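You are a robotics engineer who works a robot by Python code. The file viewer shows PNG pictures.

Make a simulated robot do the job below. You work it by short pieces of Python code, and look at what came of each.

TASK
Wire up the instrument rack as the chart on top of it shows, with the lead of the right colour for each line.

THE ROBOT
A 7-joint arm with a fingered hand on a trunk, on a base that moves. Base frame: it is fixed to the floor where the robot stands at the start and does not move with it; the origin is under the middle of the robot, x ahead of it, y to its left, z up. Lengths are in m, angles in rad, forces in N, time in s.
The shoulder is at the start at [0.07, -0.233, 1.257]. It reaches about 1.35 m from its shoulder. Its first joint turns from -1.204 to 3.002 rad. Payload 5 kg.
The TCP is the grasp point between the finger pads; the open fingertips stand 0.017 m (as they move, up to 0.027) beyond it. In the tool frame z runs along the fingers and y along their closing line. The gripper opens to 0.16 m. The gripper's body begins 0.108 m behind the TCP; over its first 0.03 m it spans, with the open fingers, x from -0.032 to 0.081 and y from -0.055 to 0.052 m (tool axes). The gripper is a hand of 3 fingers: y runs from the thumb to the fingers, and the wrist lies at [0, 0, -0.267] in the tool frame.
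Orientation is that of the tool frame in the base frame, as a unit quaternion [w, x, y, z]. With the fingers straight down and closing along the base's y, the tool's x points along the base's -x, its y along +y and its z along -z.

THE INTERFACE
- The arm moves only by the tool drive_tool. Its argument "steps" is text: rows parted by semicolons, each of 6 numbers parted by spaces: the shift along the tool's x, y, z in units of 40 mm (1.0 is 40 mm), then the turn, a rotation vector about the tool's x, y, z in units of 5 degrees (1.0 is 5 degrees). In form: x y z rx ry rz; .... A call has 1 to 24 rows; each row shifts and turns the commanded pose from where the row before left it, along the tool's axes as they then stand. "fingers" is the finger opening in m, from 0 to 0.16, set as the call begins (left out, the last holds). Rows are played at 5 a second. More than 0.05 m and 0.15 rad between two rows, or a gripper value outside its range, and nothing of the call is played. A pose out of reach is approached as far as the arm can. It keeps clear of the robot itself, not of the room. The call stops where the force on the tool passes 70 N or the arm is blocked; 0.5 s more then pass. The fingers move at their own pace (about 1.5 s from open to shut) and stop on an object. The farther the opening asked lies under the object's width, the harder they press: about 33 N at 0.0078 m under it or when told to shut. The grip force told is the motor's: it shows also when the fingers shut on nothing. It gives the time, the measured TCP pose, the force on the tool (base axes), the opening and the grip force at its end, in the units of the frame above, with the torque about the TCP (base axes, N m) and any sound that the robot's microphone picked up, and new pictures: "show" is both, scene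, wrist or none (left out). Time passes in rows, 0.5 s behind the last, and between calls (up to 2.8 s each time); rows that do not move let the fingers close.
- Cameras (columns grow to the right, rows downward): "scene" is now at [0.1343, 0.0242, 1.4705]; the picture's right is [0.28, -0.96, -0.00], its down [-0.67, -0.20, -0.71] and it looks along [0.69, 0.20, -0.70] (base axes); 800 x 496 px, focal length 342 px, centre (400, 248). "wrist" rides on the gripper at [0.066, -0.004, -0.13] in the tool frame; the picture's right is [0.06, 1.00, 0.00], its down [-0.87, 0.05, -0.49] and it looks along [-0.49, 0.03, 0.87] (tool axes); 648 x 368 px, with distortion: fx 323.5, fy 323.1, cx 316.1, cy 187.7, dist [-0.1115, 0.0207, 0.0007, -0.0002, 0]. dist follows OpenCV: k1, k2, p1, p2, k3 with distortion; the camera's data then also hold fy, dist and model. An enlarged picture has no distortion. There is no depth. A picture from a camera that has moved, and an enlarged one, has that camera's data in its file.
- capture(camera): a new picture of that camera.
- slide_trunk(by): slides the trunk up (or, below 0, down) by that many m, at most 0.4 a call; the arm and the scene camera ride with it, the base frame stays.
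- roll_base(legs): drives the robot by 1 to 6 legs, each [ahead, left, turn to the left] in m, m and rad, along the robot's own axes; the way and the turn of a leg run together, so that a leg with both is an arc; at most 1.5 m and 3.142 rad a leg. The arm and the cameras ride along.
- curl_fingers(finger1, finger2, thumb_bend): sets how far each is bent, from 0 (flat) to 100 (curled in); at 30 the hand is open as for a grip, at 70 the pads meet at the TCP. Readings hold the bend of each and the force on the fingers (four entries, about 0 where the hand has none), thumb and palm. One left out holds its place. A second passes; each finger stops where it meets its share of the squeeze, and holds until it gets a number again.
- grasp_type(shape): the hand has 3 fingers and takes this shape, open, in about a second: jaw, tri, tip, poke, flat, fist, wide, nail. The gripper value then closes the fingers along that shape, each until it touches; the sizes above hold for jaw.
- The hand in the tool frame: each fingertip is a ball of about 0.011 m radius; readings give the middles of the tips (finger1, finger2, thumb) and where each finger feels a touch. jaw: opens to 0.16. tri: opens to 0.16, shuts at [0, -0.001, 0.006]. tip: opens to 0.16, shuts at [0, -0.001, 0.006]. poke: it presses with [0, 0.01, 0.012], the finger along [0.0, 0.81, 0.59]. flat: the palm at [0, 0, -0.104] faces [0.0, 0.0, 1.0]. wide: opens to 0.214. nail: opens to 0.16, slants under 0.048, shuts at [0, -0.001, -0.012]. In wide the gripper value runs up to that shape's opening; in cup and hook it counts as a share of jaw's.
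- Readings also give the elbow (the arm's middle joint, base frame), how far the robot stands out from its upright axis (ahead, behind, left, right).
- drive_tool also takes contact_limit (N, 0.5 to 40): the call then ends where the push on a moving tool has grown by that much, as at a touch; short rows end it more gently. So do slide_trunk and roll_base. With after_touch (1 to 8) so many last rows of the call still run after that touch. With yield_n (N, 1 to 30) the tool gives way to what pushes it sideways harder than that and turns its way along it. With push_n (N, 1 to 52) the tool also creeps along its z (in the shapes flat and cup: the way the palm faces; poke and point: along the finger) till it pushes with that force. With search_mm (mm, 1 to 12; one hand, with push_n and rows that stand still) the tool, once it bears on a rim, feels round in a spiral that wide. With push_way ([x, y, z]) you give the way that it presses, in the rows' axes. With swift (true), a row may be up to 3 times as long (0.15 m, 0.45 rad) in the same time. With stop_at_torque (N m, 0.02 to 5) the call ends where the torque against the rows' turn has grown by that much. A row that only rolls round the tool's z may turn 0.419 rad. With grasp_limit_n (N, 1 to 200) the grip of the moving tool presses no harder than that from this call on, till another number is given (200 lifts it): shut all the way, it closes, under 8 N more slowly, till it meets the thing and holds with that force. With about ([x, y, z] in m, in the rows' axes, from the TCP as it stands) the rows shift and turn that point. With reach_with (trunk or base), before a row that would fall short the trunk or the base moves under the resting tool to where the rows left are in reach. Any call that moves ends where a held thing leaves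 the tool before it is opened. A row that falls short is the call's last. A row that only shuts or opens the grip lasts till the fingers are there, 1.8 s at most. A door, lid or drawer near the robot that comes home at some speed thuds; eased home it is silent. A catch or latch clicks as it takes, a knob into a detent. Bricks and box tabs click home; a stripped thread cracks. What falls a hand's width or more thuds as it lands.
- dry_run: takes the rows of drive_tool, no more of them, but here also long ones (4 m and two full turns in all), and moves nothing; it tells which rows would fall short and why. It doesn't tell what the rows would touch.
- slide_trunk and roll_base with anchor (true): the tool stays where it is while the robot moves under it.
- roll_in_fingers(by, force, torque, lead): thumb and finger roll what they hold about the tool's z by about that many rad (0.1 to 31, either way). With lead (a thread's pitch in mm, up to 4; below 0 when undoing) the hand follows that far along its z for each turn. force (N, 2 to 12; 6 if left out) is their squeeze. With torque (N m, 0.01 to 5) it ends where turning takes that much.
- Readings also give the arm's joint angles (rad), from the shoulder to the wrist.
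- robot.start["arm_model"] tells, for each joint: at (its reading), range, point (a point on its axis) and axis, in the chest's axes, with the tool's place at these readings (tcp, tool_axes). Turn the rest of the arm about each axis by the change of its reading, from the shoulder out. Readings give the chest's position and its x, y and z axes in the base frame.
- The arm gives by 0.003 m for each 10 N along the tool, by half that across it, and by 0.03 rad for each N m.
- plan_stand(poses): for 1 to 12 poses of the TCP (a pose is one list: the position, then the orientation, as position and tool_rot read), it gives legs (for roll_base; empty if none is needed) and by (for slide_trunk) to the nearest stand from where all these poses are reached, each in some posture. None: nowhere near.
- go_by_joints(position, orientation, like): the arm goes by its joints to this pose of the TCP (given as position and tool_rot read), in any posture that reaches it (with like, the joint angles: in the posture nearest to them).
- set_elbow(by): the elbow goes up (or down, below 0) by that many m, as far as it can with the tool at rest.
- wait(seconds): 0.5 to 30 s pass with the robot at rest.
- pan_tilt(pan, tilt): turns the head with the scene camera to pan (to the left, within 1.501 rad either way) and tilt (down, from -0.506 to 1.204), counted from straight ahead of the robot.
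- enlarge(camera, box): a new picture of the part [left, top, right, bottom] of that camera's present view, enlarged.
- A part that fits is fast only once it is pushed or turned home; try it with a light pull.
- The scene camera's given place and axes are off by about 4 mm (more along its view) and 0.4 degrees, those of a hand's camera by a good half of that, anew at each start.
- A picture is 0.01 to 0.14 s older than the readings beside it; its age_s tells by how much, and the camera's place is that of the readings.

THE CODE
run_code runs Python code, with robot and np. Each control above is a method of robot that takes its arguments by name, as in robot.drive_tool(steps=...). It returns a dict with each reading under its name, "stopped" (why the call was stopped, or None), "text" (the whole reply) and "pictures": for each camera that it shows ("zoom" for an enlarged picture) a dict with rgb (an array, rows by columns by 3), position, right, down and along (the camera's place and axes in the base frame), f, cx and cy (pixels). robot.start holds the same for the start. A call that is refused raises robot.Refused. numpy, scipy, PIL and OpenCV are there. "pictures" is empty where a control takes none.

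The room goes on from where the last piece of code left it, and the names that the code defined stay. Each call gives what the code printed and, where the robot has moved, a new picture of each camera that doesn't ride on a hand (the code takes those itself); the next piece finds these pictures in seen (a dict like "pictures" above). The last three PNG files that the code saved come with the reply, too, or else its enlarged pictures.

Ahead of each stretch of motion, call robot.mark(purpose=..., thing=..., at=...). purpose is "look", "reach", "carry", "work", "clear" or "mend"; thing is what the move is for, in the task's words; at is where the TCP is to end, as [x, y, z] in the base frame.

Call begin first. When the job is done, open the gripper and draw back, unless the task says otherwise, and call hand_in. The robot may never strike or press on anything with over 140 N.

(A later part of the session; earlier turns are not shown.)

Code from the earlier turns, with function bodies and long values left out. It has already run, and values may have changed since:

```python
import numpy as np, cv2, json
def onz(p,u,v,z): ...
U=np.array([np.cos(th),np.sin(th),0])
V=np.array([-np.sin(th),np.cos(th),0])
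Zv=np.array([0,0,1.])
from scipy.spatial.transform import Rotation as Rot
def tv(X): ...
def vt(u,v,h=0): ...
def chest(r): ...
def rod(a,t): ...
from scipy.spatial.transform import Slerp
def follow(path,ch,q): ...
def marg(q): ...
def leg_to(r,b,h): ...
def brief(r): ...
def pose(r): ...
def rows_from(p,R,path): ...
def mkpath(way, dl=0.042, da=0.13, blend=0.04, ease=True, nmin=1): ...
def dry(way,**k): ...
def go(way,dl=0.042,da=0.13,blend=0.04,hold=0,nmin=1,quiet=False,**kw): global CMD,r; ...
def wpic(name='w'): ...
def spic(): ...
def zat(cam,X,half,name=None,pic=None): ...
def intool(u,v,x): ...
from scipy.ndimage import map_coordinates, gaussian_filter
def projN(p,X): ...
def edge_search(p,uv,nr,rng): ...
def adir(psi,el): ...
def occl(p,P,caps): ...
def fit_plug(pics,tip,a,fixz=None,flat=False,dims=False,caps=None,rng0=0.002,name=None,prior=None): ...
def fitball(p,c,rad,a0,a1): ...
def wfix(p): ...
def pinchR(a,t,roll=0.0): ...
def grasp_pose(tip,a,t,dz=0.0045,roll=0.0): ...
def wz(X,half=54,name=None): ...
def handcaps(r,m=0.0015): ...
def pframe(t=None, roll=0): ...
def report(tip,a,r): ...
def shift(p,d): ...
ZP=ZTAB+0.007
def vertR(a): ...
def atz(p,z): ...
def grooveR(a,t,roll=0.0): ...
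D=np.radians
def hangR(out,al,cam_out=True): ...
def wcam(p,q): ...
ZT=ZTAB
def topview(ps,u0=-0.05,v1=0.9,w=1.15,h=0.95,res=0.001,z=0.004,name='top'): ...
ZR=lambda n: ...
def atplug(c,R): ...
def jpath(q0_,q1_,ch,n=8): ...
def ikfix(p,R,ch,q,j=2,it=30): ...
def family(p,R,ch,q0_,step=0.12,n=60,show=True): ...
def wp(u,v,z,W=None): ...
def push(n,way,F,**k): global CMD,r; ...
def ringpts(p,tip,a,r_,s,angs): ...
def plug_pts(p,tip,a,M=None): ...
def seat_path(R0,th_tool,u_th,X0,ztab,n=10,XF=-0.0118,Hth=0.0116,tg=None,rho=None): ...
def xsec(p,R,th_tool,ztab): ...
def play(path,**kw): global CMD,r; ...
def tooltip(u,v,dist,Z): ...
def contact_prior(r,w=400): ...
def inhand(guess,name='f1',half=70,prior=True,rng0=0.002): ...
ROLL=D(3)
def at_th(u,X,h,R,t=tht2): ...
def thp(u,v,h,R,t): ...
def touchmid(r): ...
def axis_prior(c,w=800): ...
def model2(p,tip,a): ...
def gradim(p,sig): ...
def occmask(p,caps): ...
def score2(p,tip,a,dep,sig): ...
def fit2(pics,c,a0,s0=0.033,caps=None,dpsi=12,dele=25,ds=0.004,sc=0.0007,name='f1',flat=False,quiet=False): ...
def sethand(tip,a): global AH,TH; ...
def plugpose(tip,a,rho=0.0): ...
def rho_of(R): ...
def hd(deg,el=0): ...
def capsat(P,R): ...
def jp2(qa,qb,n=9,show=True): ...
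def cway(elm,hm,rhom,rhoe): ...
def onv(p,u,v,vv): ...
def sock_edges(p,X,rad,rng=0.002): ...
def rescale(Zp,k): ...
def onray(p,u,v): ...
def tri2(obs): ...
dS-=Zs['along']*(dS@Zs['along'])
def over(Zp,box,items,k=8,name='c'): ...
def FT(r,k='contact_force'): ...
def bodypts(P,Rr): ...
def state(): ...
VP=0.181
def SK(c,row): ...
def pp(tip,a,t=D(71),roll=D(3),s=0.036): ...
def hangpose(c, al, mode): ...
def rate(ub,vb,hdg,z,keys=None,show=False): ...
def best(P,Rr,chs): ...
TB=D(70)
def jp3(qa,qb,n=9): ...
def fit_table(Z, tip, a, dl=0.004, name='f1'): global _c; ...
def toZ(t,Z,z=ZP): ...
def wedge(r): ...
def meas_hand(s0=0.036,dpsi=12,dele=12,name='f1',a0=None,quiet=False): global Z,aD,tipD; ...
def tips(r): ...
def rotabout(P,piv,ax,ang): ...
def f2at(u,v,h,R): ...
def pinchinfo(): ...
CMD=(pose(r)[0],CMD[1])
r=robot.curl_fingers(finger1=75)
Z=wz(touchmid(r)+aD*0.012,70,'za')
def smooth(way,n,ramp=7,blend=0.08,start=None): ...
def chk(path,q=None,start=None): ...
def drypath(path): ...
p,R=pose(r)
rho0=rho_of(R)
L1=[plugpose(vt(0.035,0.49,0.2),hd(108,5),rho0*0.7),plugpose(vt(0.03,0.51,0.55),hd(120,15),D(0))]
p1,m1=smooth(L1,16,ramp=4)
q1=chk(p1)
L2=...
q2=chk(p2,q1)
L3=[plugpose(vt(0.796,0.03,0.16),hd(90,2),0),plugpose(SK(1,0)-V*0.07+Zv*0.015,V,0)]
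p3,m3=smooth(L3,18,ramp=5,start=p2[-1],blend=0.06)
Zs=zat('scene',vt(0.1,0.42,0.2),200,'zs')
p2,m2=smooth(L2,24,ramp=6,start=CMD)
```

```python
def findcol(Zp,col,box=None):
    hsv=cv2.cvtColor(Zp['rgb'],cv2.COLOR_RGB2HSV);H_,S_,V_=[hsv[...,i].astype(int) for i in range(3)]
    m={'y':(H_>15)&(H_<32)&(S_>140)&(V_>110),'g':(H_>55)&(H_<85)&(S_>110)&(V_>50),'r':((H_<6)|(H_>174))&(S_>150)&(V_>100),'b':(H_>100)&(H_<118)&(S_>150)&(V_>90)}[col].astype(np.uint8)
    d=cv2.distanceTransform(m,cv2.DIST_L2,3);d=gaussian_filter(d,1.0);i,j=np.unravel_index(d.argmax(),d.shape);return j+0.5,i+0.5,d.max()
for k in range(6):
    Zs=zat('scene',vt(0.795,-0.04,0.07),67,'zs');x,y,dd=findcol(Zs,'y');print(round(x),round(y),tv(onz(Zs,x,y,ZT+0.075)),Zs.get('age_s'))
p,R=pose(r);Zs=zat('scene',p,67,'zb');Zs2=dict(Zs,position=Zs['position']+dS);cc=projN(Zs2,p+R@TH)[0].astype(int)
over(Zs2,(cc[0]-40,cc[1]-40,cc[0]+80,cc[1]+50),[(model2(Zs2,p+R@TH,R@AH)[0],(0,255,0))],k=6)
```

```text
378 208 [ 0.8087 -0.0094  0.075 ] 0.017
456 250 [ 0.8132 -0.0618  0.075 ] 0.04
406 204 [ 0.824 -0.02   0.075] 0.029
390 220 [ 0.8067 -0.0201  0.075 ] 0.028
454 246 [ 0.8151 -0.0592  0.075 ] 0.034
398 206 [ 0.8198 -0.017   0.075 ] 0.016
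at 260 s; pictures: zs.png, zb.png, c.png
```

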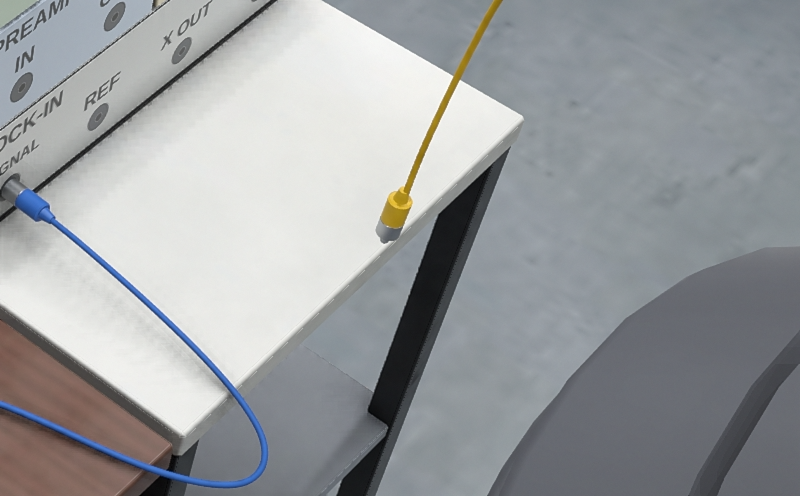

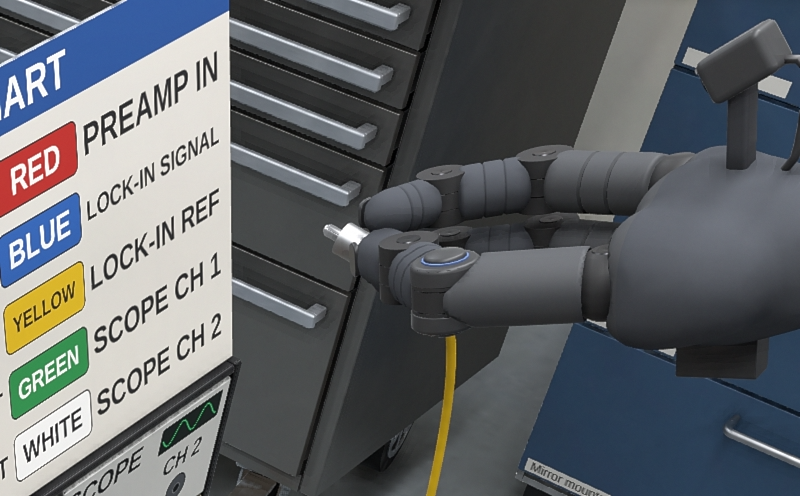

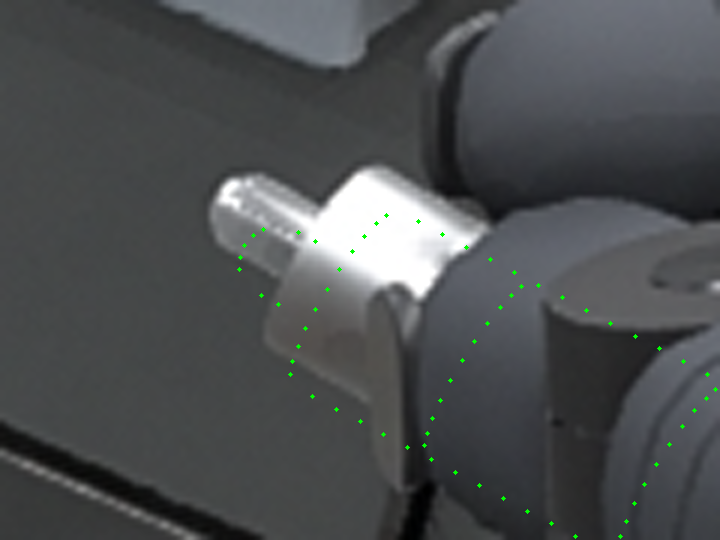

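```python
L3=[plugpose(vt(0.795,-0.005,0.48),hd(93,6),0),plugpose(vt(0.796,0.0,0.17),hd(90,2),0),plugpose(SK(1,0)-V*0.06+Zv*0.008,V,0)]
p3,m3=smooth(L3,24,ramp=7,start=CMD,blend=0.05);print(m3)
if drypath(p3):
    play(p3);pinchinfo()
    w=wpic('w');Zs=zat('scene',SK(1,0)-V*0.04,90,'zs')
```

```text
0.6263980143549781
  dry: every row is in reach
{'time': 268.5, 'stopped': None, 'position': [1.165, -0.279, 0.7939], 'tool_rot': [-0.304, 0.724, 0.463, 0.41], 'contact_force': [0.3, -0.3, -0.7], 'wrist_torque': [-0.02, -0.01, 0.01], 'width': 0.0036, 'finger_force': 17.5, 'fingertips': [[0.0147, 0.0065, 0.0019], [-0.0154, 0.0203, 0.0075], [0.0004, -0.0049, 0.0008]], 'finger forces': [0.1, 15.5, 0.0, 0.0, 18.5, 0.0], 'joint angles': [-0.3, 0.635, 0.604, 1.168, -0.742, 0.155, 1.995], 'robot x, y, heading': [0.1391, -0.4681, 1.175], 'trunk travel left (down, up)': [-0.927, 0.013]}
EXTRA {'touch': [None, [-0.0115, 0.0143, 0.0055], [-0.0019, 0.0019, 0.0022]], "joints allow a turn about the tool's z of": [5.061, -6.109]}
bend [72.0, 65.0, 72.0] f2 [0.805  0.0862 0.0361] th [0.781  0.0887 0.0547] forces [0.1, 15.5, 0.0, 0.0, 18.5, 0.0] [ 0.4 -0.2 -0.7]
  touches [None, array([0.7993, 0.0865, 0.0408]), array([0.7876, 0.0886, 0.0516])]
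  wedge 7  touch dist 0.0160 tip dist 0.0305
at 269 s; pictures: scene, w.png, zs.png
```

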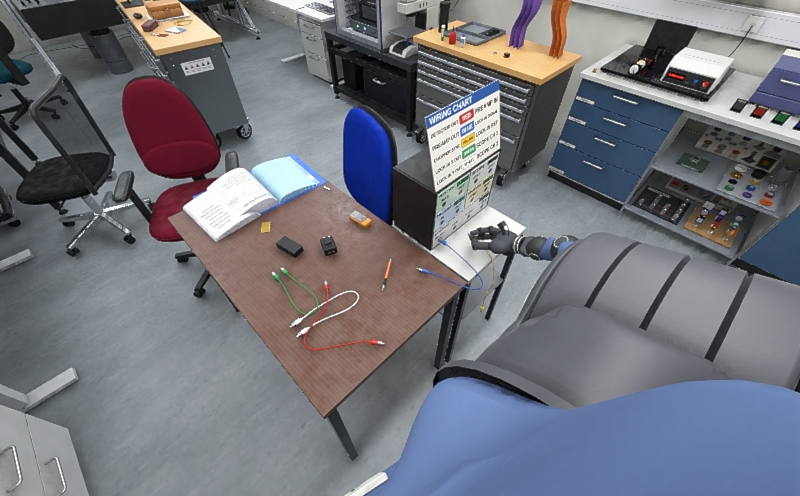

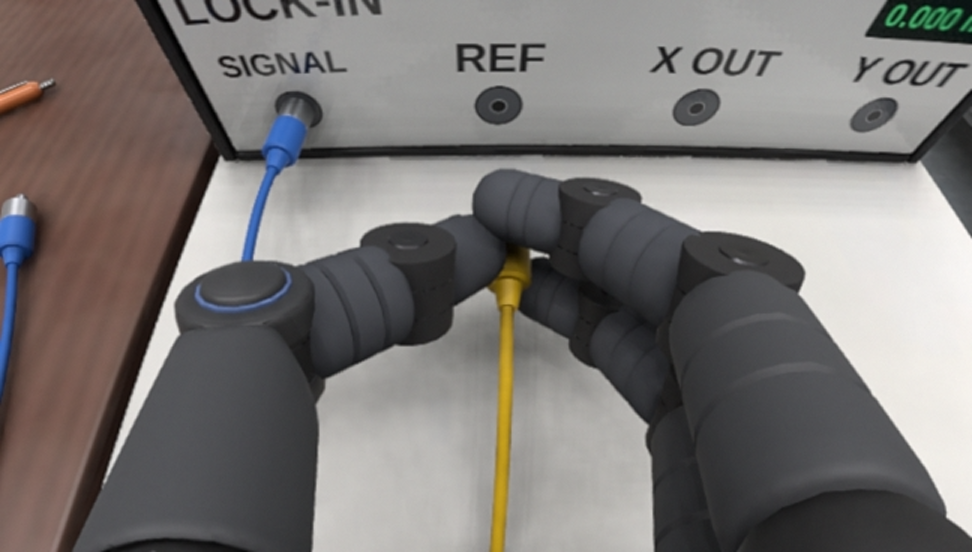

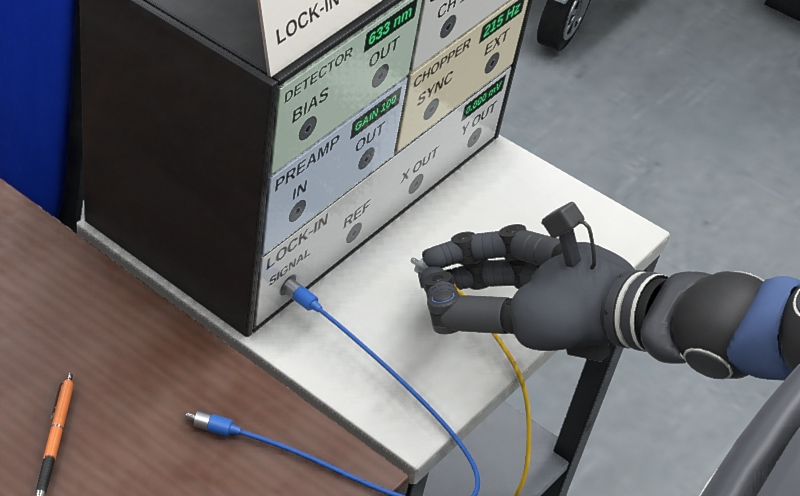

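```python
def meas_socket(c_,row,name=None):
    X=SK(c_,row);Zk=wz(X,54,name)
    # coarse: darkest blob near prediction
    g=gaussian_filter(Zk['rgb'].astype(np.float32).mean(2),12);uv=projN(Zk,X)[0];yy,xx=np.mgrid[:g.shape[0],:g.shape[1]]
    i,j=np.unravel_index((g+0.15*np.hypot(xx-uv[0],yy-uv[1])).argmin(),g.shape)
    Xs,rad,n,res=sock_edges(Zk,onv(Zk,j,i,VP),0.0104,0.003);print('socket',(c_,row),tv(Xs),'rad %.5f n %d'%(rad,n),'vs grid mm',((tv(Xs)-tv(X))*1e3).round(1));return Xs
def scene_tied(Xs,half=50,at=None):
    Zs=zat('scene',(Xs if at is None else at)-dS,half,'zs');Zt=dict(Zs,position=Zs['position']+dS)
    Xq,rad,n,res=sock_edges(Zt,Xs,0.0105,0.005);d=Xs-Xq;d-=Zs['along']*(d@Zs['along']);print('scene tie',(d*1e3).round(1),round(rad,5),n)
    return dict(Zs,position=Zs['position']+dS+d)
def show_side(Zt,Xs,k=7):
    p,R=pose(r);tt,aa=p+R@TH,R@AH;cc=projN(Zt,tt)[0];cs=projN(Zt,Xs)[0]
    box=(int(max(0,min(cc[0],cs[0])-25)),int(max(0,min(cc[1],cs[1])-25)),int(max(cc[0],cs[0])+55),int(max(cc[1],cs[1])+45));k=max(2,min(k,int(900/(box[2]-box[0]))))
    over(Zt,box,[(model2(Zt,tt,aa)[0],(0,255,0)),(Xs[None],(255,0,0))],k=k);return box,k
X10=meas_socket(1,0);X20=meas_socket(2,0);X30=meas_socket(3,0)
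p,R=pose(r);print('tip',tv(p+R@TH),'cmd',tv(CMD[0]+CMD[1]@TH),'axis',(R@AH)@np.column_stack([U,V,Zv]))
Z=wz(touchmid(r)+V*0.005,50,'za');over(Z,(150,0,500,372),[(model2(Z,p+R@TH,R@AH)[0],(0,255,0))],k=2,name='d')
Zt=scene_tied(X10,67,at=X10-V*0.03);print(show_side(Zt,X10))
```

```text
socket (1, 0) [0.7951 0.181  0.0351] rad 0.01026 n 48 vs grid mm [-0.9 -0.   1.3]
socket (2, 0) [0.8827 0.181  0.0353] rad 0.01027 n 48 vs grid mm [-3.3  0.   1.5]
socket (3, 0) [0.9703 0.181  0.0356] rad 0.01025 n 48 vs grid mm [-5.7 -0.   1.8]
tip [0.7954 0.1206 0.0446] cmd [0.796  0.121  0.0418] axis [ 0.0023  1.     -0.0044]
scene tie [ 3.  -3.6  1. ] 0.01068 45
((335, 205, 490, 312), 5)
at 269 s; pictures: d.png, zs.png, c.png
```

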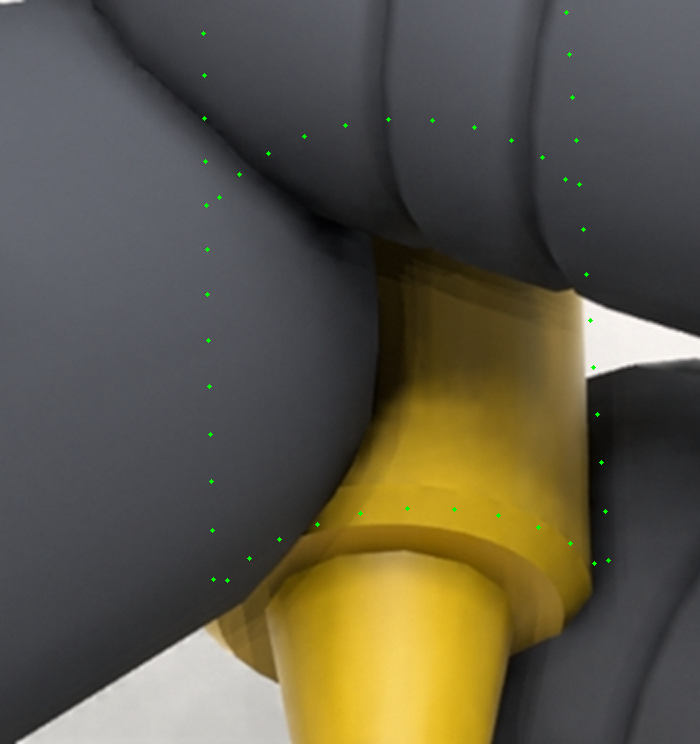

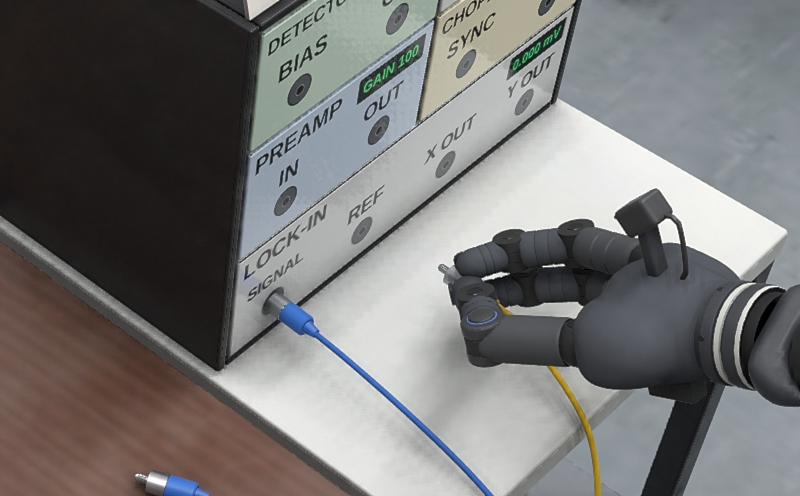

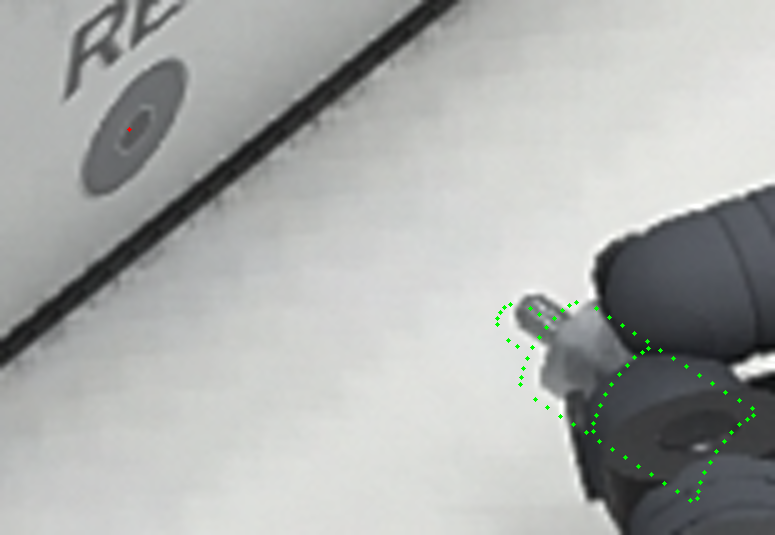

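```python
X10=vt(0.7951,0.182,0.0340)
def shift_tip(target,extra=np.zeros(3)):
    p,R=pose(r);return (CMD[0]+target-(p+R@TH)+extra,CMD[1])
P1=shift_tip(X10-V*0.010,-Zv*0.0008)
go([(P1[0]-V*0.015,P1[1]),P1],dl=0.015,blend=0.008,hold=1,quiet=True)
p,R=pose(r);print('tip',tv(p+R@TH),r['robot x, y, heading'])
Zt=scene_tied(X10,67);print(show_side(Zt,X10,k=9));Z=wz(X10-V*0.015,70,'za')
```

```text
tip [0.7953 0.1706 0.0316] [0.1391, -0.4681, 1.175]
scene tie [ 2.4 -2.9  0.9] 0.01068 46
((372, 229, 465, 311), 9)
at 271 s; pictures: scene, zs.png, c.png, za.png
```

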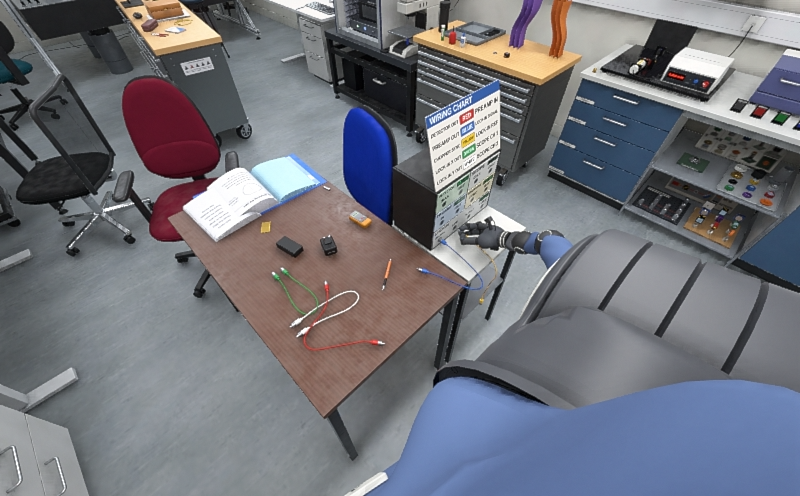

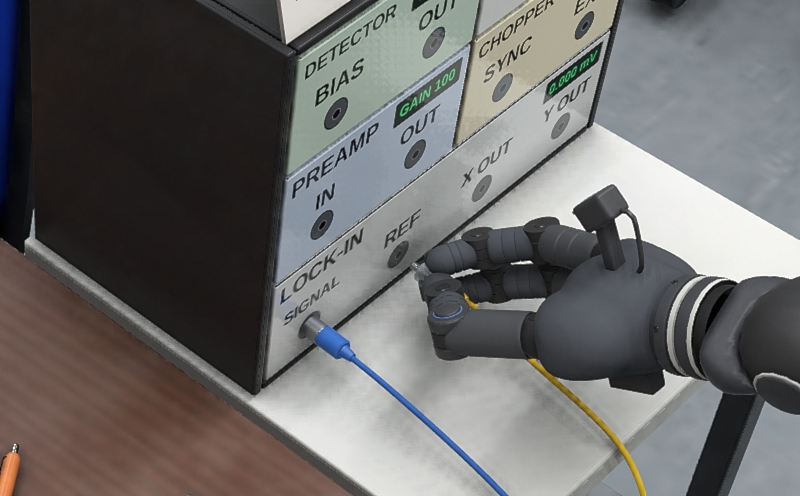

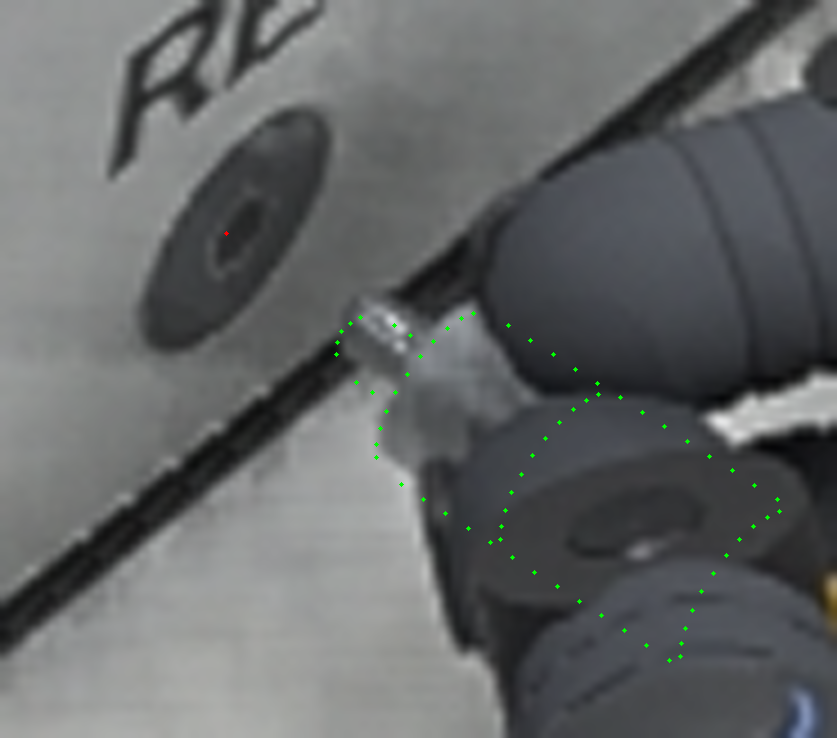

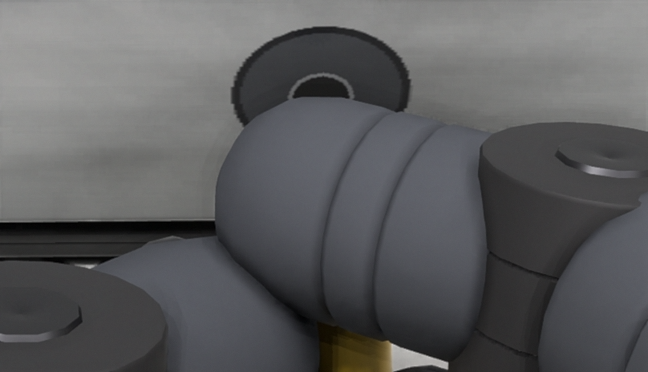

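```python
Xq,rad,n,res=sock_edges(Z,onv(Z,321,95,0.182),0.0104,0.001);print(tv(Xq),rad,n)
P0=CMD[0]+Zv*0.0016+U*(tv(Xq)[0]-tv(p+R@TH)[0]+0.0003);R0=CMD[1]
robot.mark(purpose='work',thing='yellow plug into LOCK-IN REF',at=[float(x) for x in P0+V*0.02])
go([(P0+V*0.003,R0),(P0+V*0.022,R0)],dl=0.003,blend=0,contact_limit=5,quiet=True)
def tipinfo():
    p,R=pose(r);print('tip',tv(p+R@TH),'F',FT(r),'ff',r['finger forces'],r.get('heard',''),r['stopped'],r['robot x, y, heading'][2])
tipinfo();Zt=scene_tied(X10,67);print(show_side(Zt,X10,k=9))
```

```text
[0.7956 0.182  0.0339] 0.010310700420033602 32
tip [0.7956 0.1848 0.0336] F [-0.   0.4 -0.7] ff [0.1, 16.3, 0.0, 0.0, 18.6, 0.1]  stopped in row 8: the force on the tool changed by as much as was asked; the commanded pose now lies on the row's line, as far along as the tool got 1.177
scene tie [ 2.4 -2.9  0.8] 0.01062 32
((369, 227, 452, 299), 9)
at 274 s; pictures: scene, zs.png, c.png
```

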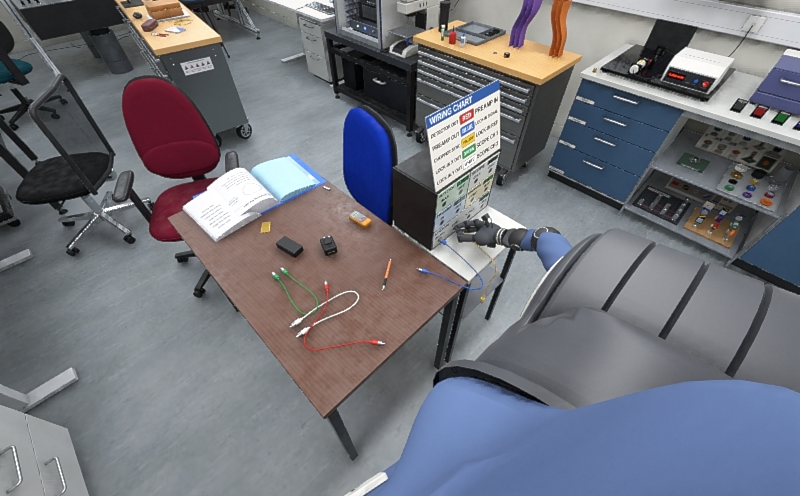

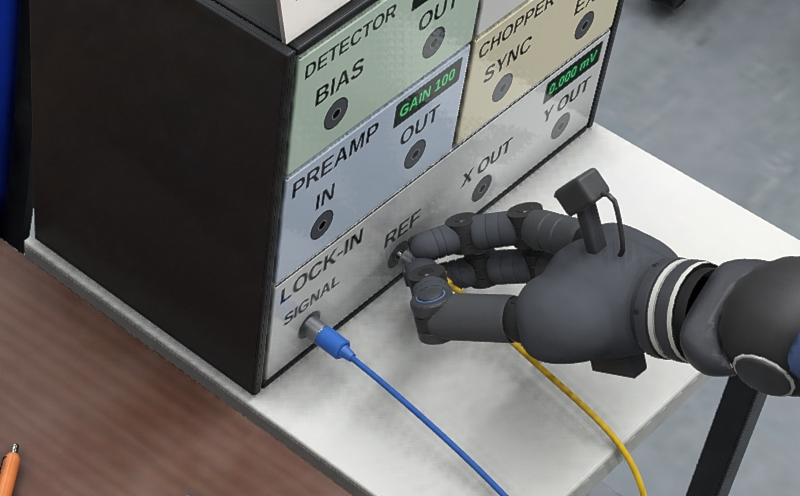

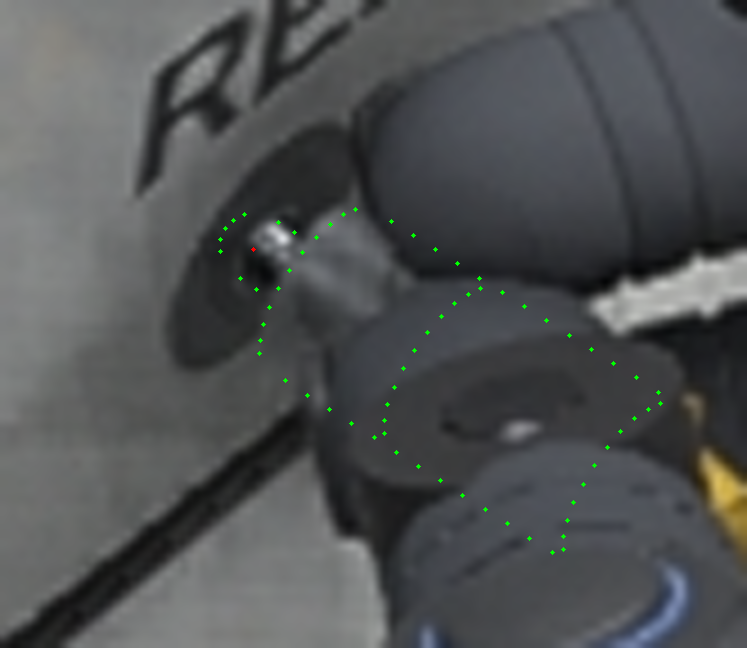

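```python
push(8,V,16);tipinfo();pinchinfo()
Zt=scene_tied(X10,67);print(show_side(Zt,X10,k=9));Z=wz(X10-V*0.02,70,'za')
```

```text
{'time': 275.9, 'stopped': None, 'position': [1.1909, -0.2141, 0.7831], 'tool_rot': [-0.303, 0.725, 0.464, 0.408], 'contact_force': [-5.3, -11.7, -1.4], 'wrist_torque': [-0.12, 0.08, -0.08], 'width': 0.0039, 'finger_force': 19.5, 'fingertips': [[0.0147, 0.0065, 0.0019], [-0.0154, 0.0203, 0.0075], [0.0004, -0.0049, 0.0008]], 'finger forces': [0.0, 18.3, 0.0, 0.1, 20.8, 0.0], 'joint angles': [-0.155, 0.654, 0.517, 1.061, -0.726, 0.119, 1.969], 'robot x, y, heading': [0.1391, -0.4681, 1.175], 'trunk travel left (down, up)': [-0.927, 0.013]}
EXTRA {'mean force': [-4.84, -9.82, -0.92], 'touch': [None, [-0.0113, 0.0145, 0.0051], [-0.003, 0.0026, 0.0015]], "joints allow a turn about the tool's z of": [4.887, -6.283], 'heard': 'snap'}
tip [0.7966 0.1904 0.0336] F [ -0.8 -12.8  -1.4] ff [0.0, 18.3, 0.0, 0.1, 20.8, 0.0] snap None 1.175
bend [72.0, 65.0, 72.0] f2 [0.8063 0.1559 0.0253] th [0.7823 0.1586 0.0439] forces [0.0, 18.3, 0.0, 0.1, 20.8, 0.0] [ -0.8 -12.8  -1.4]
  touches [None, array([0.8008, 0.156 , 0.0304]), array([0.7895, 0.1573, 0.0401])]
  wedge 9  touch dist 0.0149 tip dist 0.0305
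scene tie [ 1.9 -2.8  0.5] 0.01119 23
((363, 221, 451, 298), 9)
at 276 s; pictures: scene, zs.png, c.png, za.png
```

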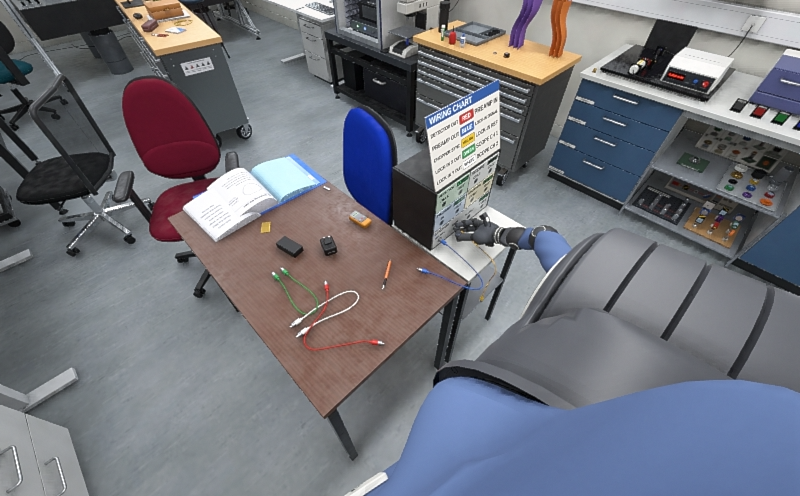

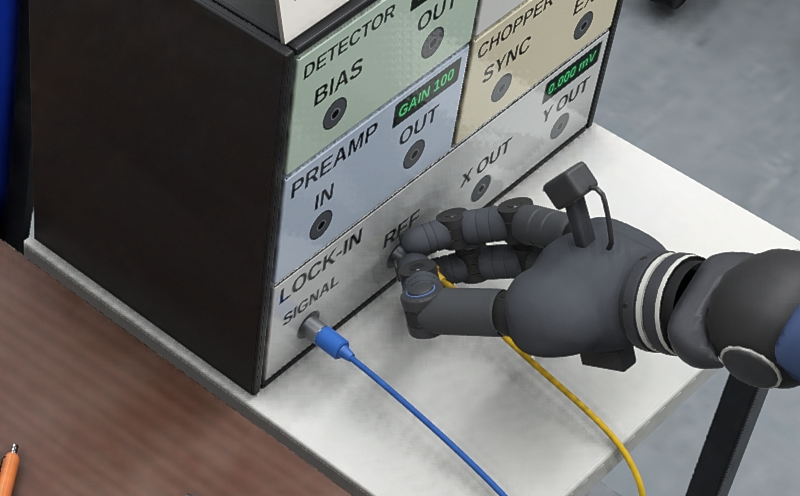

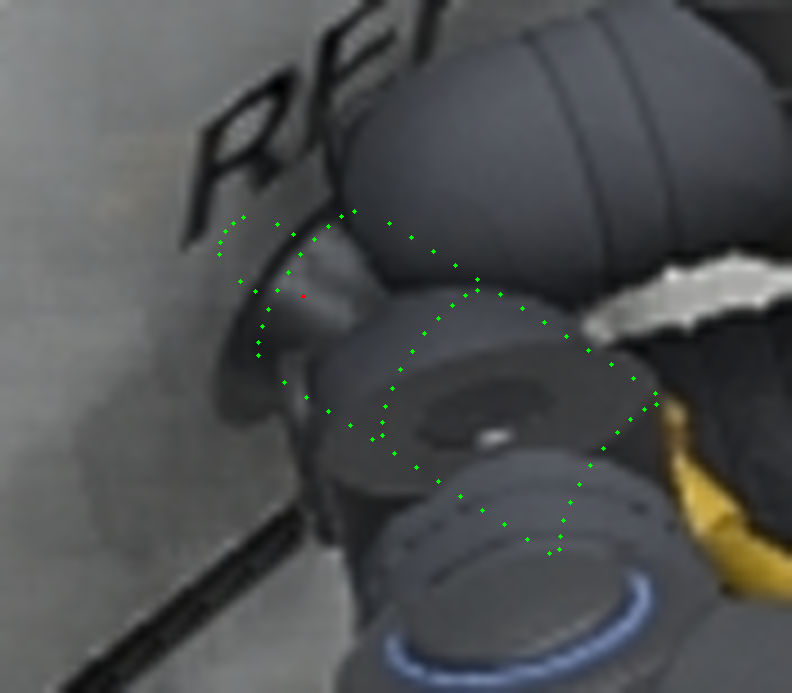

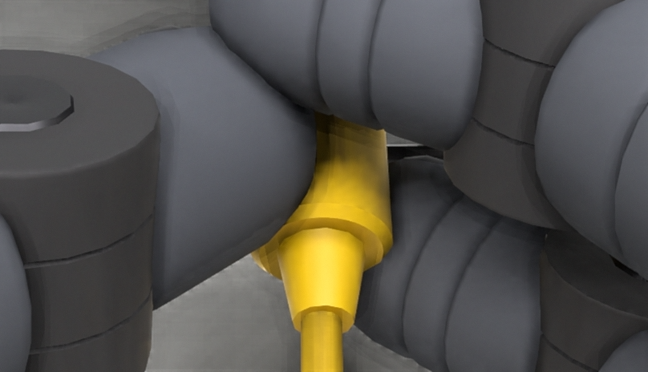

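```python
push(5,-V,4);tipinfo()
```

```text
{'time': 277.2, 'stopped': None, 'position': [1.1906, -0.2153, 0.7838], 'tool_rot': [-0.306, 0.723, 0.464, 0.411], 'contact_force': [3.4, 6.4, -2.6], 'wrist_torque': [0.06, -0.02, 0.05], 'width': 0.0039, 'finger_force': 14.6, 'fingertips': [[0.0147, 0.0065, 0.0019], [-0.0154, 0.0203, 0.0075], [0.0005, -0.0048, 0.0009]], 'finger forces': [0.0, 14.3, 0.0, 0.0, 15.7, 0.0], 'joint angles': [-0.161, 0.653, 0.522, 1.063, -0.73, 0.133, 1.963], 'robot x, y, heading': [0.1391, -0.468, 1.175], 'trunk travel left (down, up)': [-0.927, 0.013]}
EXTRA {'mean force': [1.41, 2.2, -2.78], 'touch': [None, [-0.0109, 0.014, 0.0062], [-0.0024, 0.002, 0.0018]], "joints allow a turn about the tool's z of": [4.887, -6.283]}
tip [0.7967 0.1893 0.0346] F [ 0.9  7.2 -2.6] ff [0.0, 14.3, 0.0, 0.0, 15.7, 0.0]  None 1.175
at 277 s; pictures: scene
```

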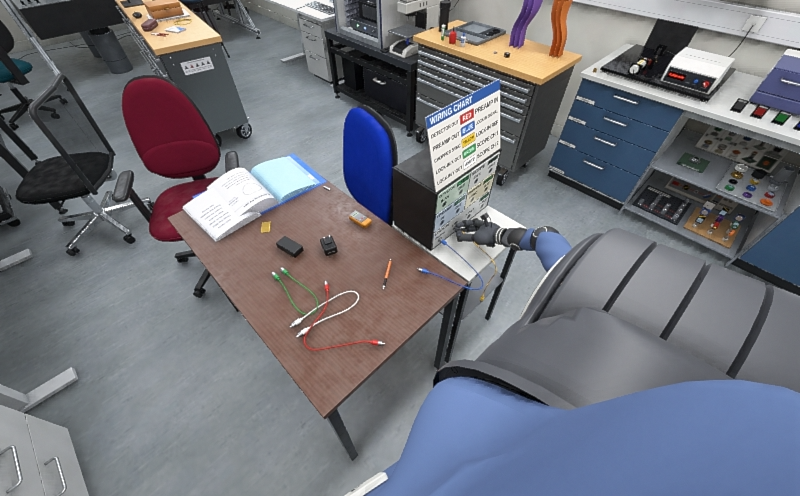

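```python
Zp=zat('scene',vt(0.57,0.11,0),67,'zs');Zp2=dict(Zp,position=Zp['position']+dS+np.array([0.002,-0.003,0.001]))
x,y,dd=findcol(Zp,'b');print(x,y,tv(onz(Zp2,x,y,ZP)))
```

```text
466.5 58.5 [0.7248 0.1789 0.007 ]
at 277 s; pictures: zs.png
```

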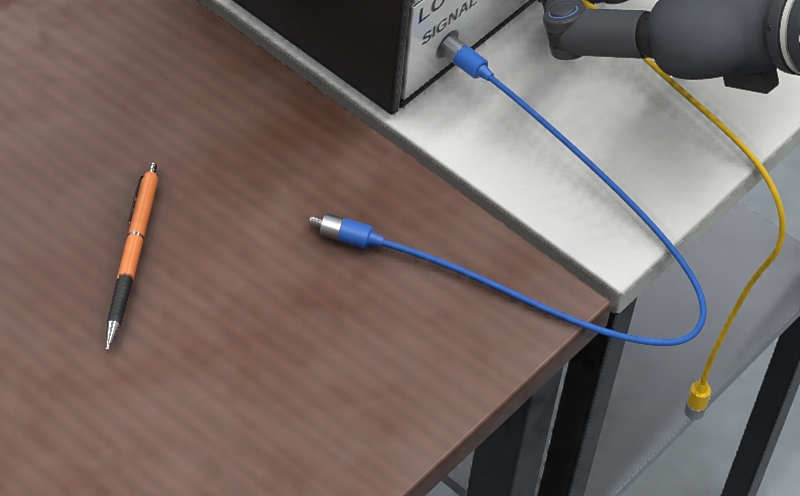

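```python
tipB=onz(Zp2,308,219,ZP);b_=onz(Zp2,383,242,ZP);aB=(tipB-b_)/np.linalg.norm(tipB-b_);print(tv(tipB),np.degrees(np.arctan2(aB@V,aB@U)))
SG=0.0345
pg,Rg=grasp_pose(tipB,aB,TB,dz=0.005,roll=ROLL)
P0,R0=CMD
def mid(Ra,Rb,k): return Slerp([0,1],Rot.from_matrix([Ra,Rb]))(k).as_matrix()
rel=[(P0-V*0.003,R0),(P0-V*0.03+Zv*0.002,R0),(P0-V*0.06+Zv*0.05,R0)]
way=[(vt(0.68,0.085,0.115),mid(R0,Rg,0.5)),(pg+Zv*0.06-aB*0.01,Rg),(pg+Zv*0.016-aB*0.003,Rg)]
if drypath(mkpath([CMD]+rel+way,0.03,0.12,0.02)):
    robot.mark(purpose='clear',thing='yellow plug in LOCK-IN REF',at=[float(x) for x in rel[-1][0]])
    play([CMD]+mkpath([CMD]+rel,0.016,0.12,0.008),fingers=0.032)
    robot.mark(purpose='reach',thing='blue plug',at=[float(x) for x in pg])
    go(way,dl=0.03,blend=0.025,hold=1,fingers=0.018,quiet=True)
    w=wpic('w');Z=wz(tipB-aB*0.024,70,'za');tipB,aB=fit_table(Z,tipB,aB,dl=0.006);report(tipB,aB,r)
```

```text
[0.5537 0.1609 0.007 ] 113.77083074058103
  dry: every row is in reach
{'time': 280.0, 'stopped': None, 'position': [1.1694, -0.2736, 0.8332], 'tool_rot': [-0.305, 0.723, 0.465, 0.41], 'contact_force': [-0.5, 0.9, 0.3], 'wrist_torque': [-0.03, 0.01, -0.04], 'width': 0.0326, 'finger_force': 0.1, 'fingertips': [[0.015, 0.026, 0.0063], [-0.0146, 0.0259, 0.0057], [0.0001, -0.028, 0.0046]], 'finger forces': [0.0, 0.1, 0.1, 0.0, 0.0, 0.1], 'joint angles': [-0.319, 0.635, 0.653, 1.255, -0.775, 0.098, 2.044], 'robot x, y, heading': [0.1391, -0.4681, 1.175], 'trunk travel left (down, up)': [-0.927, 0.013]}
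EXTRA {"joints allow a turn about the tool's z of": [1.571, -6.109]}
plug tip [ 0.9727 -0.1277  0.7472] psi 93.2 el 0.0 n 54 med res px 0.53 
table fit [0.5525 0.1612 0.0078] head 113.9
f1 s 27.8 right 9.9 up 47.7 | f2 s 37.0 right 21.0 up 21.0 | th s 40.2 right -22.4 up 20.3 |
at 282 s; pictures: scene, w.png, za.png, f1.png
```

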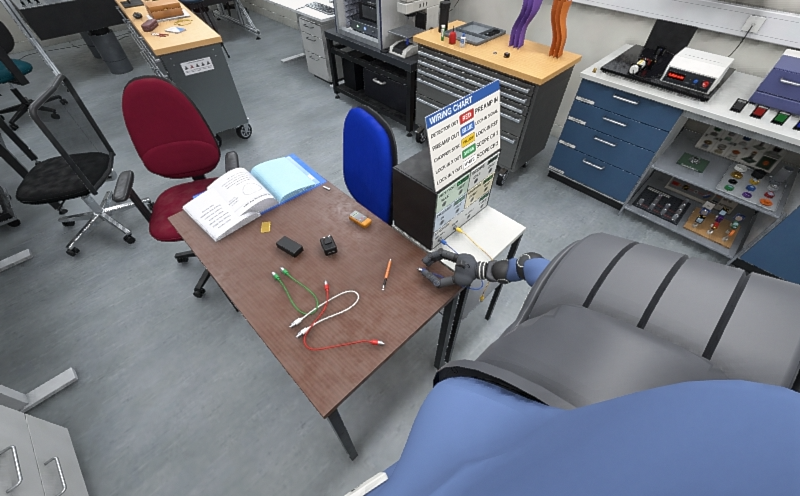

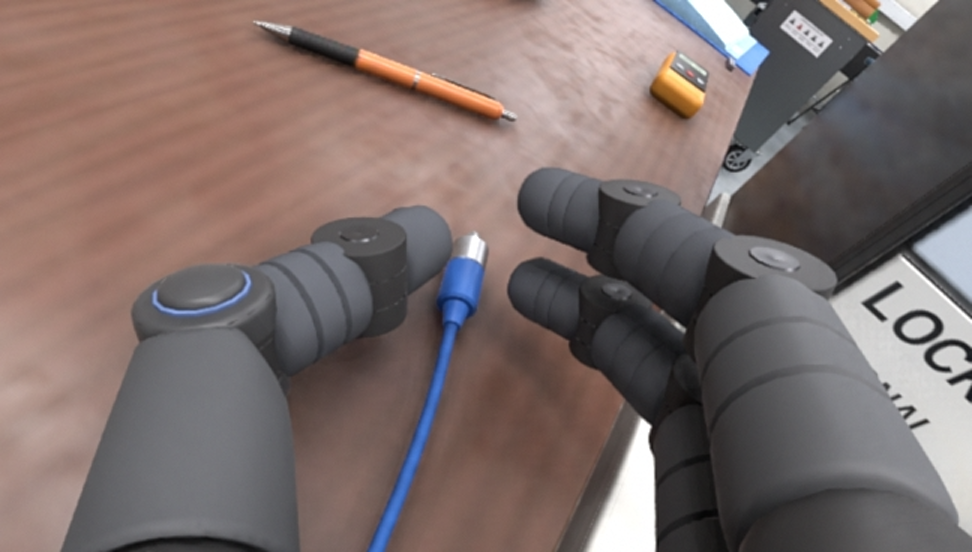

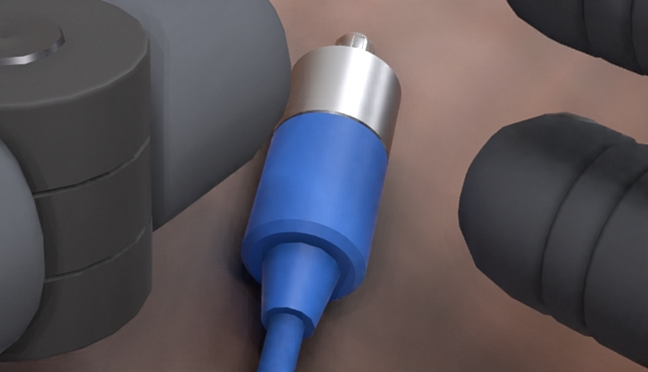

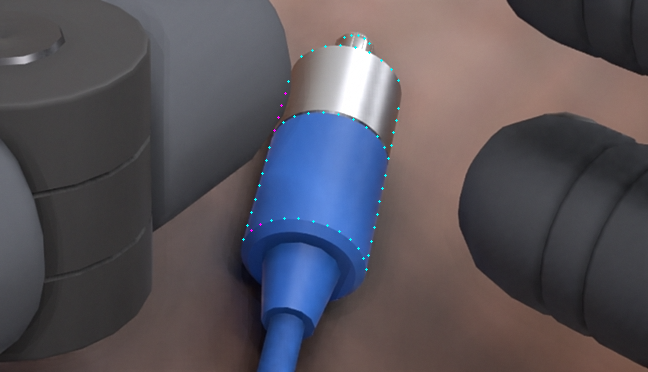

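```python
def light_pinch(tip,a,roll=D(2),lat=0.0,s=0.0345):
    global r,CMD,SG
    SG=s;rt=np.cross(a,Zv)
    pg,Rg=grasp_pose(tip+rt*lat,a,TB,dz=0.005,roll=roll)
    p,R=pose(r);off=CMD[0]-p;off[2]=0
    go([(pg+off+Zv*0.009,Rg),(pg+off+Zv*0.001,Rg)],dl=0.008,blend=0.003,quiet=True,grasp_limit_n=14)
    r=robot.drive_tool(steps=ZR(3),push_n=5,push_way=[float(x) for x in CMD[1].T@(-Zv)]);CMD=(pose(r)[0],CMD[1]);report(tip,a,r);print(FT(r),r['finger forces'])
    r=robot.curl_fingers(finger2=69.5,thumb_bend=70);report(tip,a,r);pinchinfo()
tipB=toZ(tipB-aB*0.02,Z)+aB*0.02
light_pinch(tipB,aB)
Z=wz(tipB-aB*0.024,70,'za');tipB,aB=fit_table(Z,tipB,aB,dl=0.003);report(tipB,aB,r)
```

```text
f1 s 24.1 right 9.4 up 33.8 | f2 s 33.3 right 21.0 up 7.3 | th s 36.6 right -22.4 up 5.9 | 
[-1.2 -0.9  5.4] [0.1, 0.0, 0.1, 0.1, 5.4, 0.0]
f1 s 23.5 right 9.9 up 31.6 | f2 s 32.5 right 16.5 up 3.9 | th s 32.8 right -16.4 up 4.9 | 
bend [65.0, 68.0, 70.0] f2 [0.5806 0.1389 0.0109] th [0.5506 0.1253 0.0118] forces [0.0, 5.7, 0.0, 0.0, 1.5, 0.1] [1.1 1.  4.5]
  touches [None, array([0.5768, 0.1435, 0.0021]), array([0.5607, 0.1293, 0.0081])]
  wedge 48  touch dist 0.0223 tip dist 0.0329
plug tip [ 0.976  -0.1278  0.7465] psi 89.7 el 0.0 n 41 med res px 0.65 
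table fit [0.5557 0.1622 0.007 ] head 110.4
f1 s 22.0 right 8.1 up 31.6 | f2 s 30.6 right 15.2 up 3.9 | th s 32.9 right -17.6 up 4.8 |
at 285 s; pictures: scene, za.png, f1.png
```

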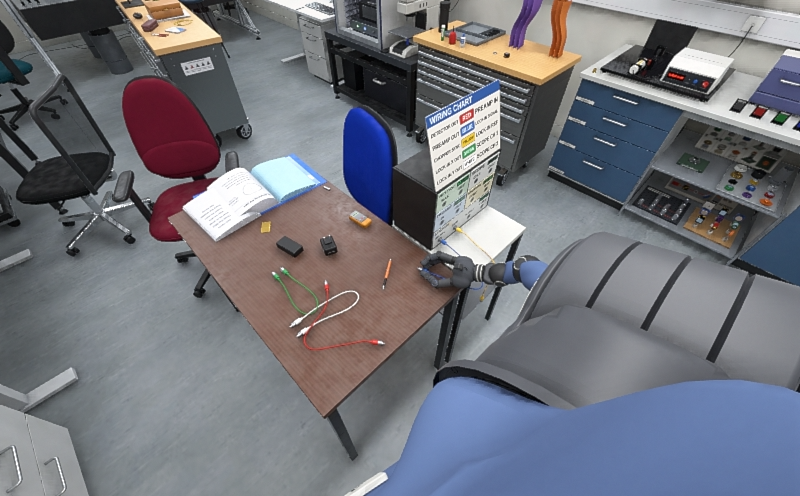

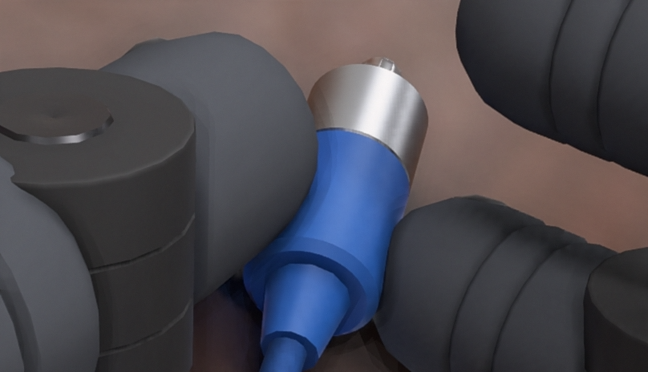

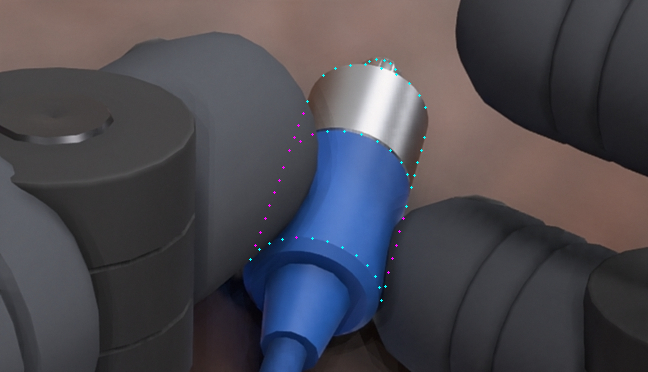

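```python
def edge_path(a_now,vias,final,hd_end,hf2=0.0115):
    # vias: list of (u,v,heading) for the pinch centre; final: (u,v)
    Ft=np.array(r['fingertips']);F=tips(r);R0=CMD[1];h0=np.degrees(np.arctan2(a_now@V,a_now@U));cm=(Ft[1]+Ft[2])/2
    d_=F[1]-F[2];rl0=np.degrees(np.arcsin(d_[2]/np.linalg.norm(d_)));need=16.5-rl0
    def at(u,v,hh,k,h):
        Rr=rod(hd(hh),D(-need*k))@rod(Zv,D(hh-h0))@R0;P=vt(u,v,0)-Rr@cm;P[2]=ZT+h-(Rr@Ft[1])[2];return (P,Rr)
    c0=tv((F[1]+F[2])/2)
    way=[at(c0[0],c0[1],h0,0,hf2+0.0025)]+[at(u,v,hh,0,hf2+0.0022) for u,v,hh in vias]
    u,v,hh=vias[-1]
    way+=[at(final[0]+0.15*(u-final[0]),final[1]+0.15*(v-final[1]),hd_end,0.15,hf2+0.002),at(*final,hd_end,0.5,hf2+0.001),at(*final,hd_end,1,hf2)]
    for P,Rr in way[-3:]:print('f2',tv(P+Rr@Ft[1]),'th',tv(P+Rr@Ft[2]))
    return way
way=edge_path(aB,[(0.555,0.08,128),(0.54,0.02,150)],(0.535,-0.0015),155)
path=mkpath([CMD]+way[:3],0.022,0.1,0.01,ease=False)+mkpath(way[2:],0.008,0.05,0.002,ease=False);print(len(path))
if drypath(path):
    robot.mark(purpose='carry',thing='blue plug',at=[float(x) for x in way[-1][0]])
    play(path+[path[-1]]);pinchinfo()
    F=tips(r);Z=wz((F[1]+F[2])/2+hd(155)*0.01,70,'za');w=wpic('w')
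```

```text
f2 [0.5416 0.0171 0.0135] th [ 0.5299 -0.0137  0.013 ]
f2 [0.5408 0.0138 0.0125] th [ 0.5292 -0.0168  0.0084]
f2 [0.5405 0.0133 0.0115] th [ 0.5295 -0.0163  0.0023]
15
  dry: every row is in reach
{'time': 289.2, 'stopped': None, 'position': [0.8973, -0.28, 0.7563], 'tool_rot': [-0.405, 0.038, 0.816, 0.41], 'contact_force': [-8.3, -6.9, 24.2], 'wrist_torque': [0.03, 0.35, 0.12], 'width': 0.0153, 'finger_force': 20.7, 'fingertips': [[0.0152, 0.0201, 0.0069], [-0.015, 0.0181, 0.0079], [0.0002, -0.0055, 0.0036]], 'finger forces': [0.0, 7.9, 0.0, 0.0, 33.3, 0.0], 'joint angles': [-0.005, 1.047, -0.581, 0.925, -0.993, 1.105, 0.634], 'robot x, y, heading': [0.139, -0.4681, 1.175], 'trunk travel left (down, up)': [-0.927, 0.013]}
EXTRA {'touch': [None, [-0.0137, 0.0092, 0.0074], [-0.0069, -0.0078, 0.0129]], "joints allow a turn about the tool's z of": [2.793, -5.585]}
bend [65.0, 66.0, 71.0] f2 [0.5396 0.0165 0.0153] th [ 0.5319 -0.0106  0.0122] forces [0.0, 7.9, 0.0, 0.0, 33.3, 0.0] [-5.3 -9.4 24.2]
  touches [None, array([0.5381, 0.0089, 0.0107]), array([ 0.5276, -0.0049,  0.0027])]
  wedge 47  touch dist 0.0191 tip dist 0.0284
at 289 s; pictures: scene, za.png, w.png
```

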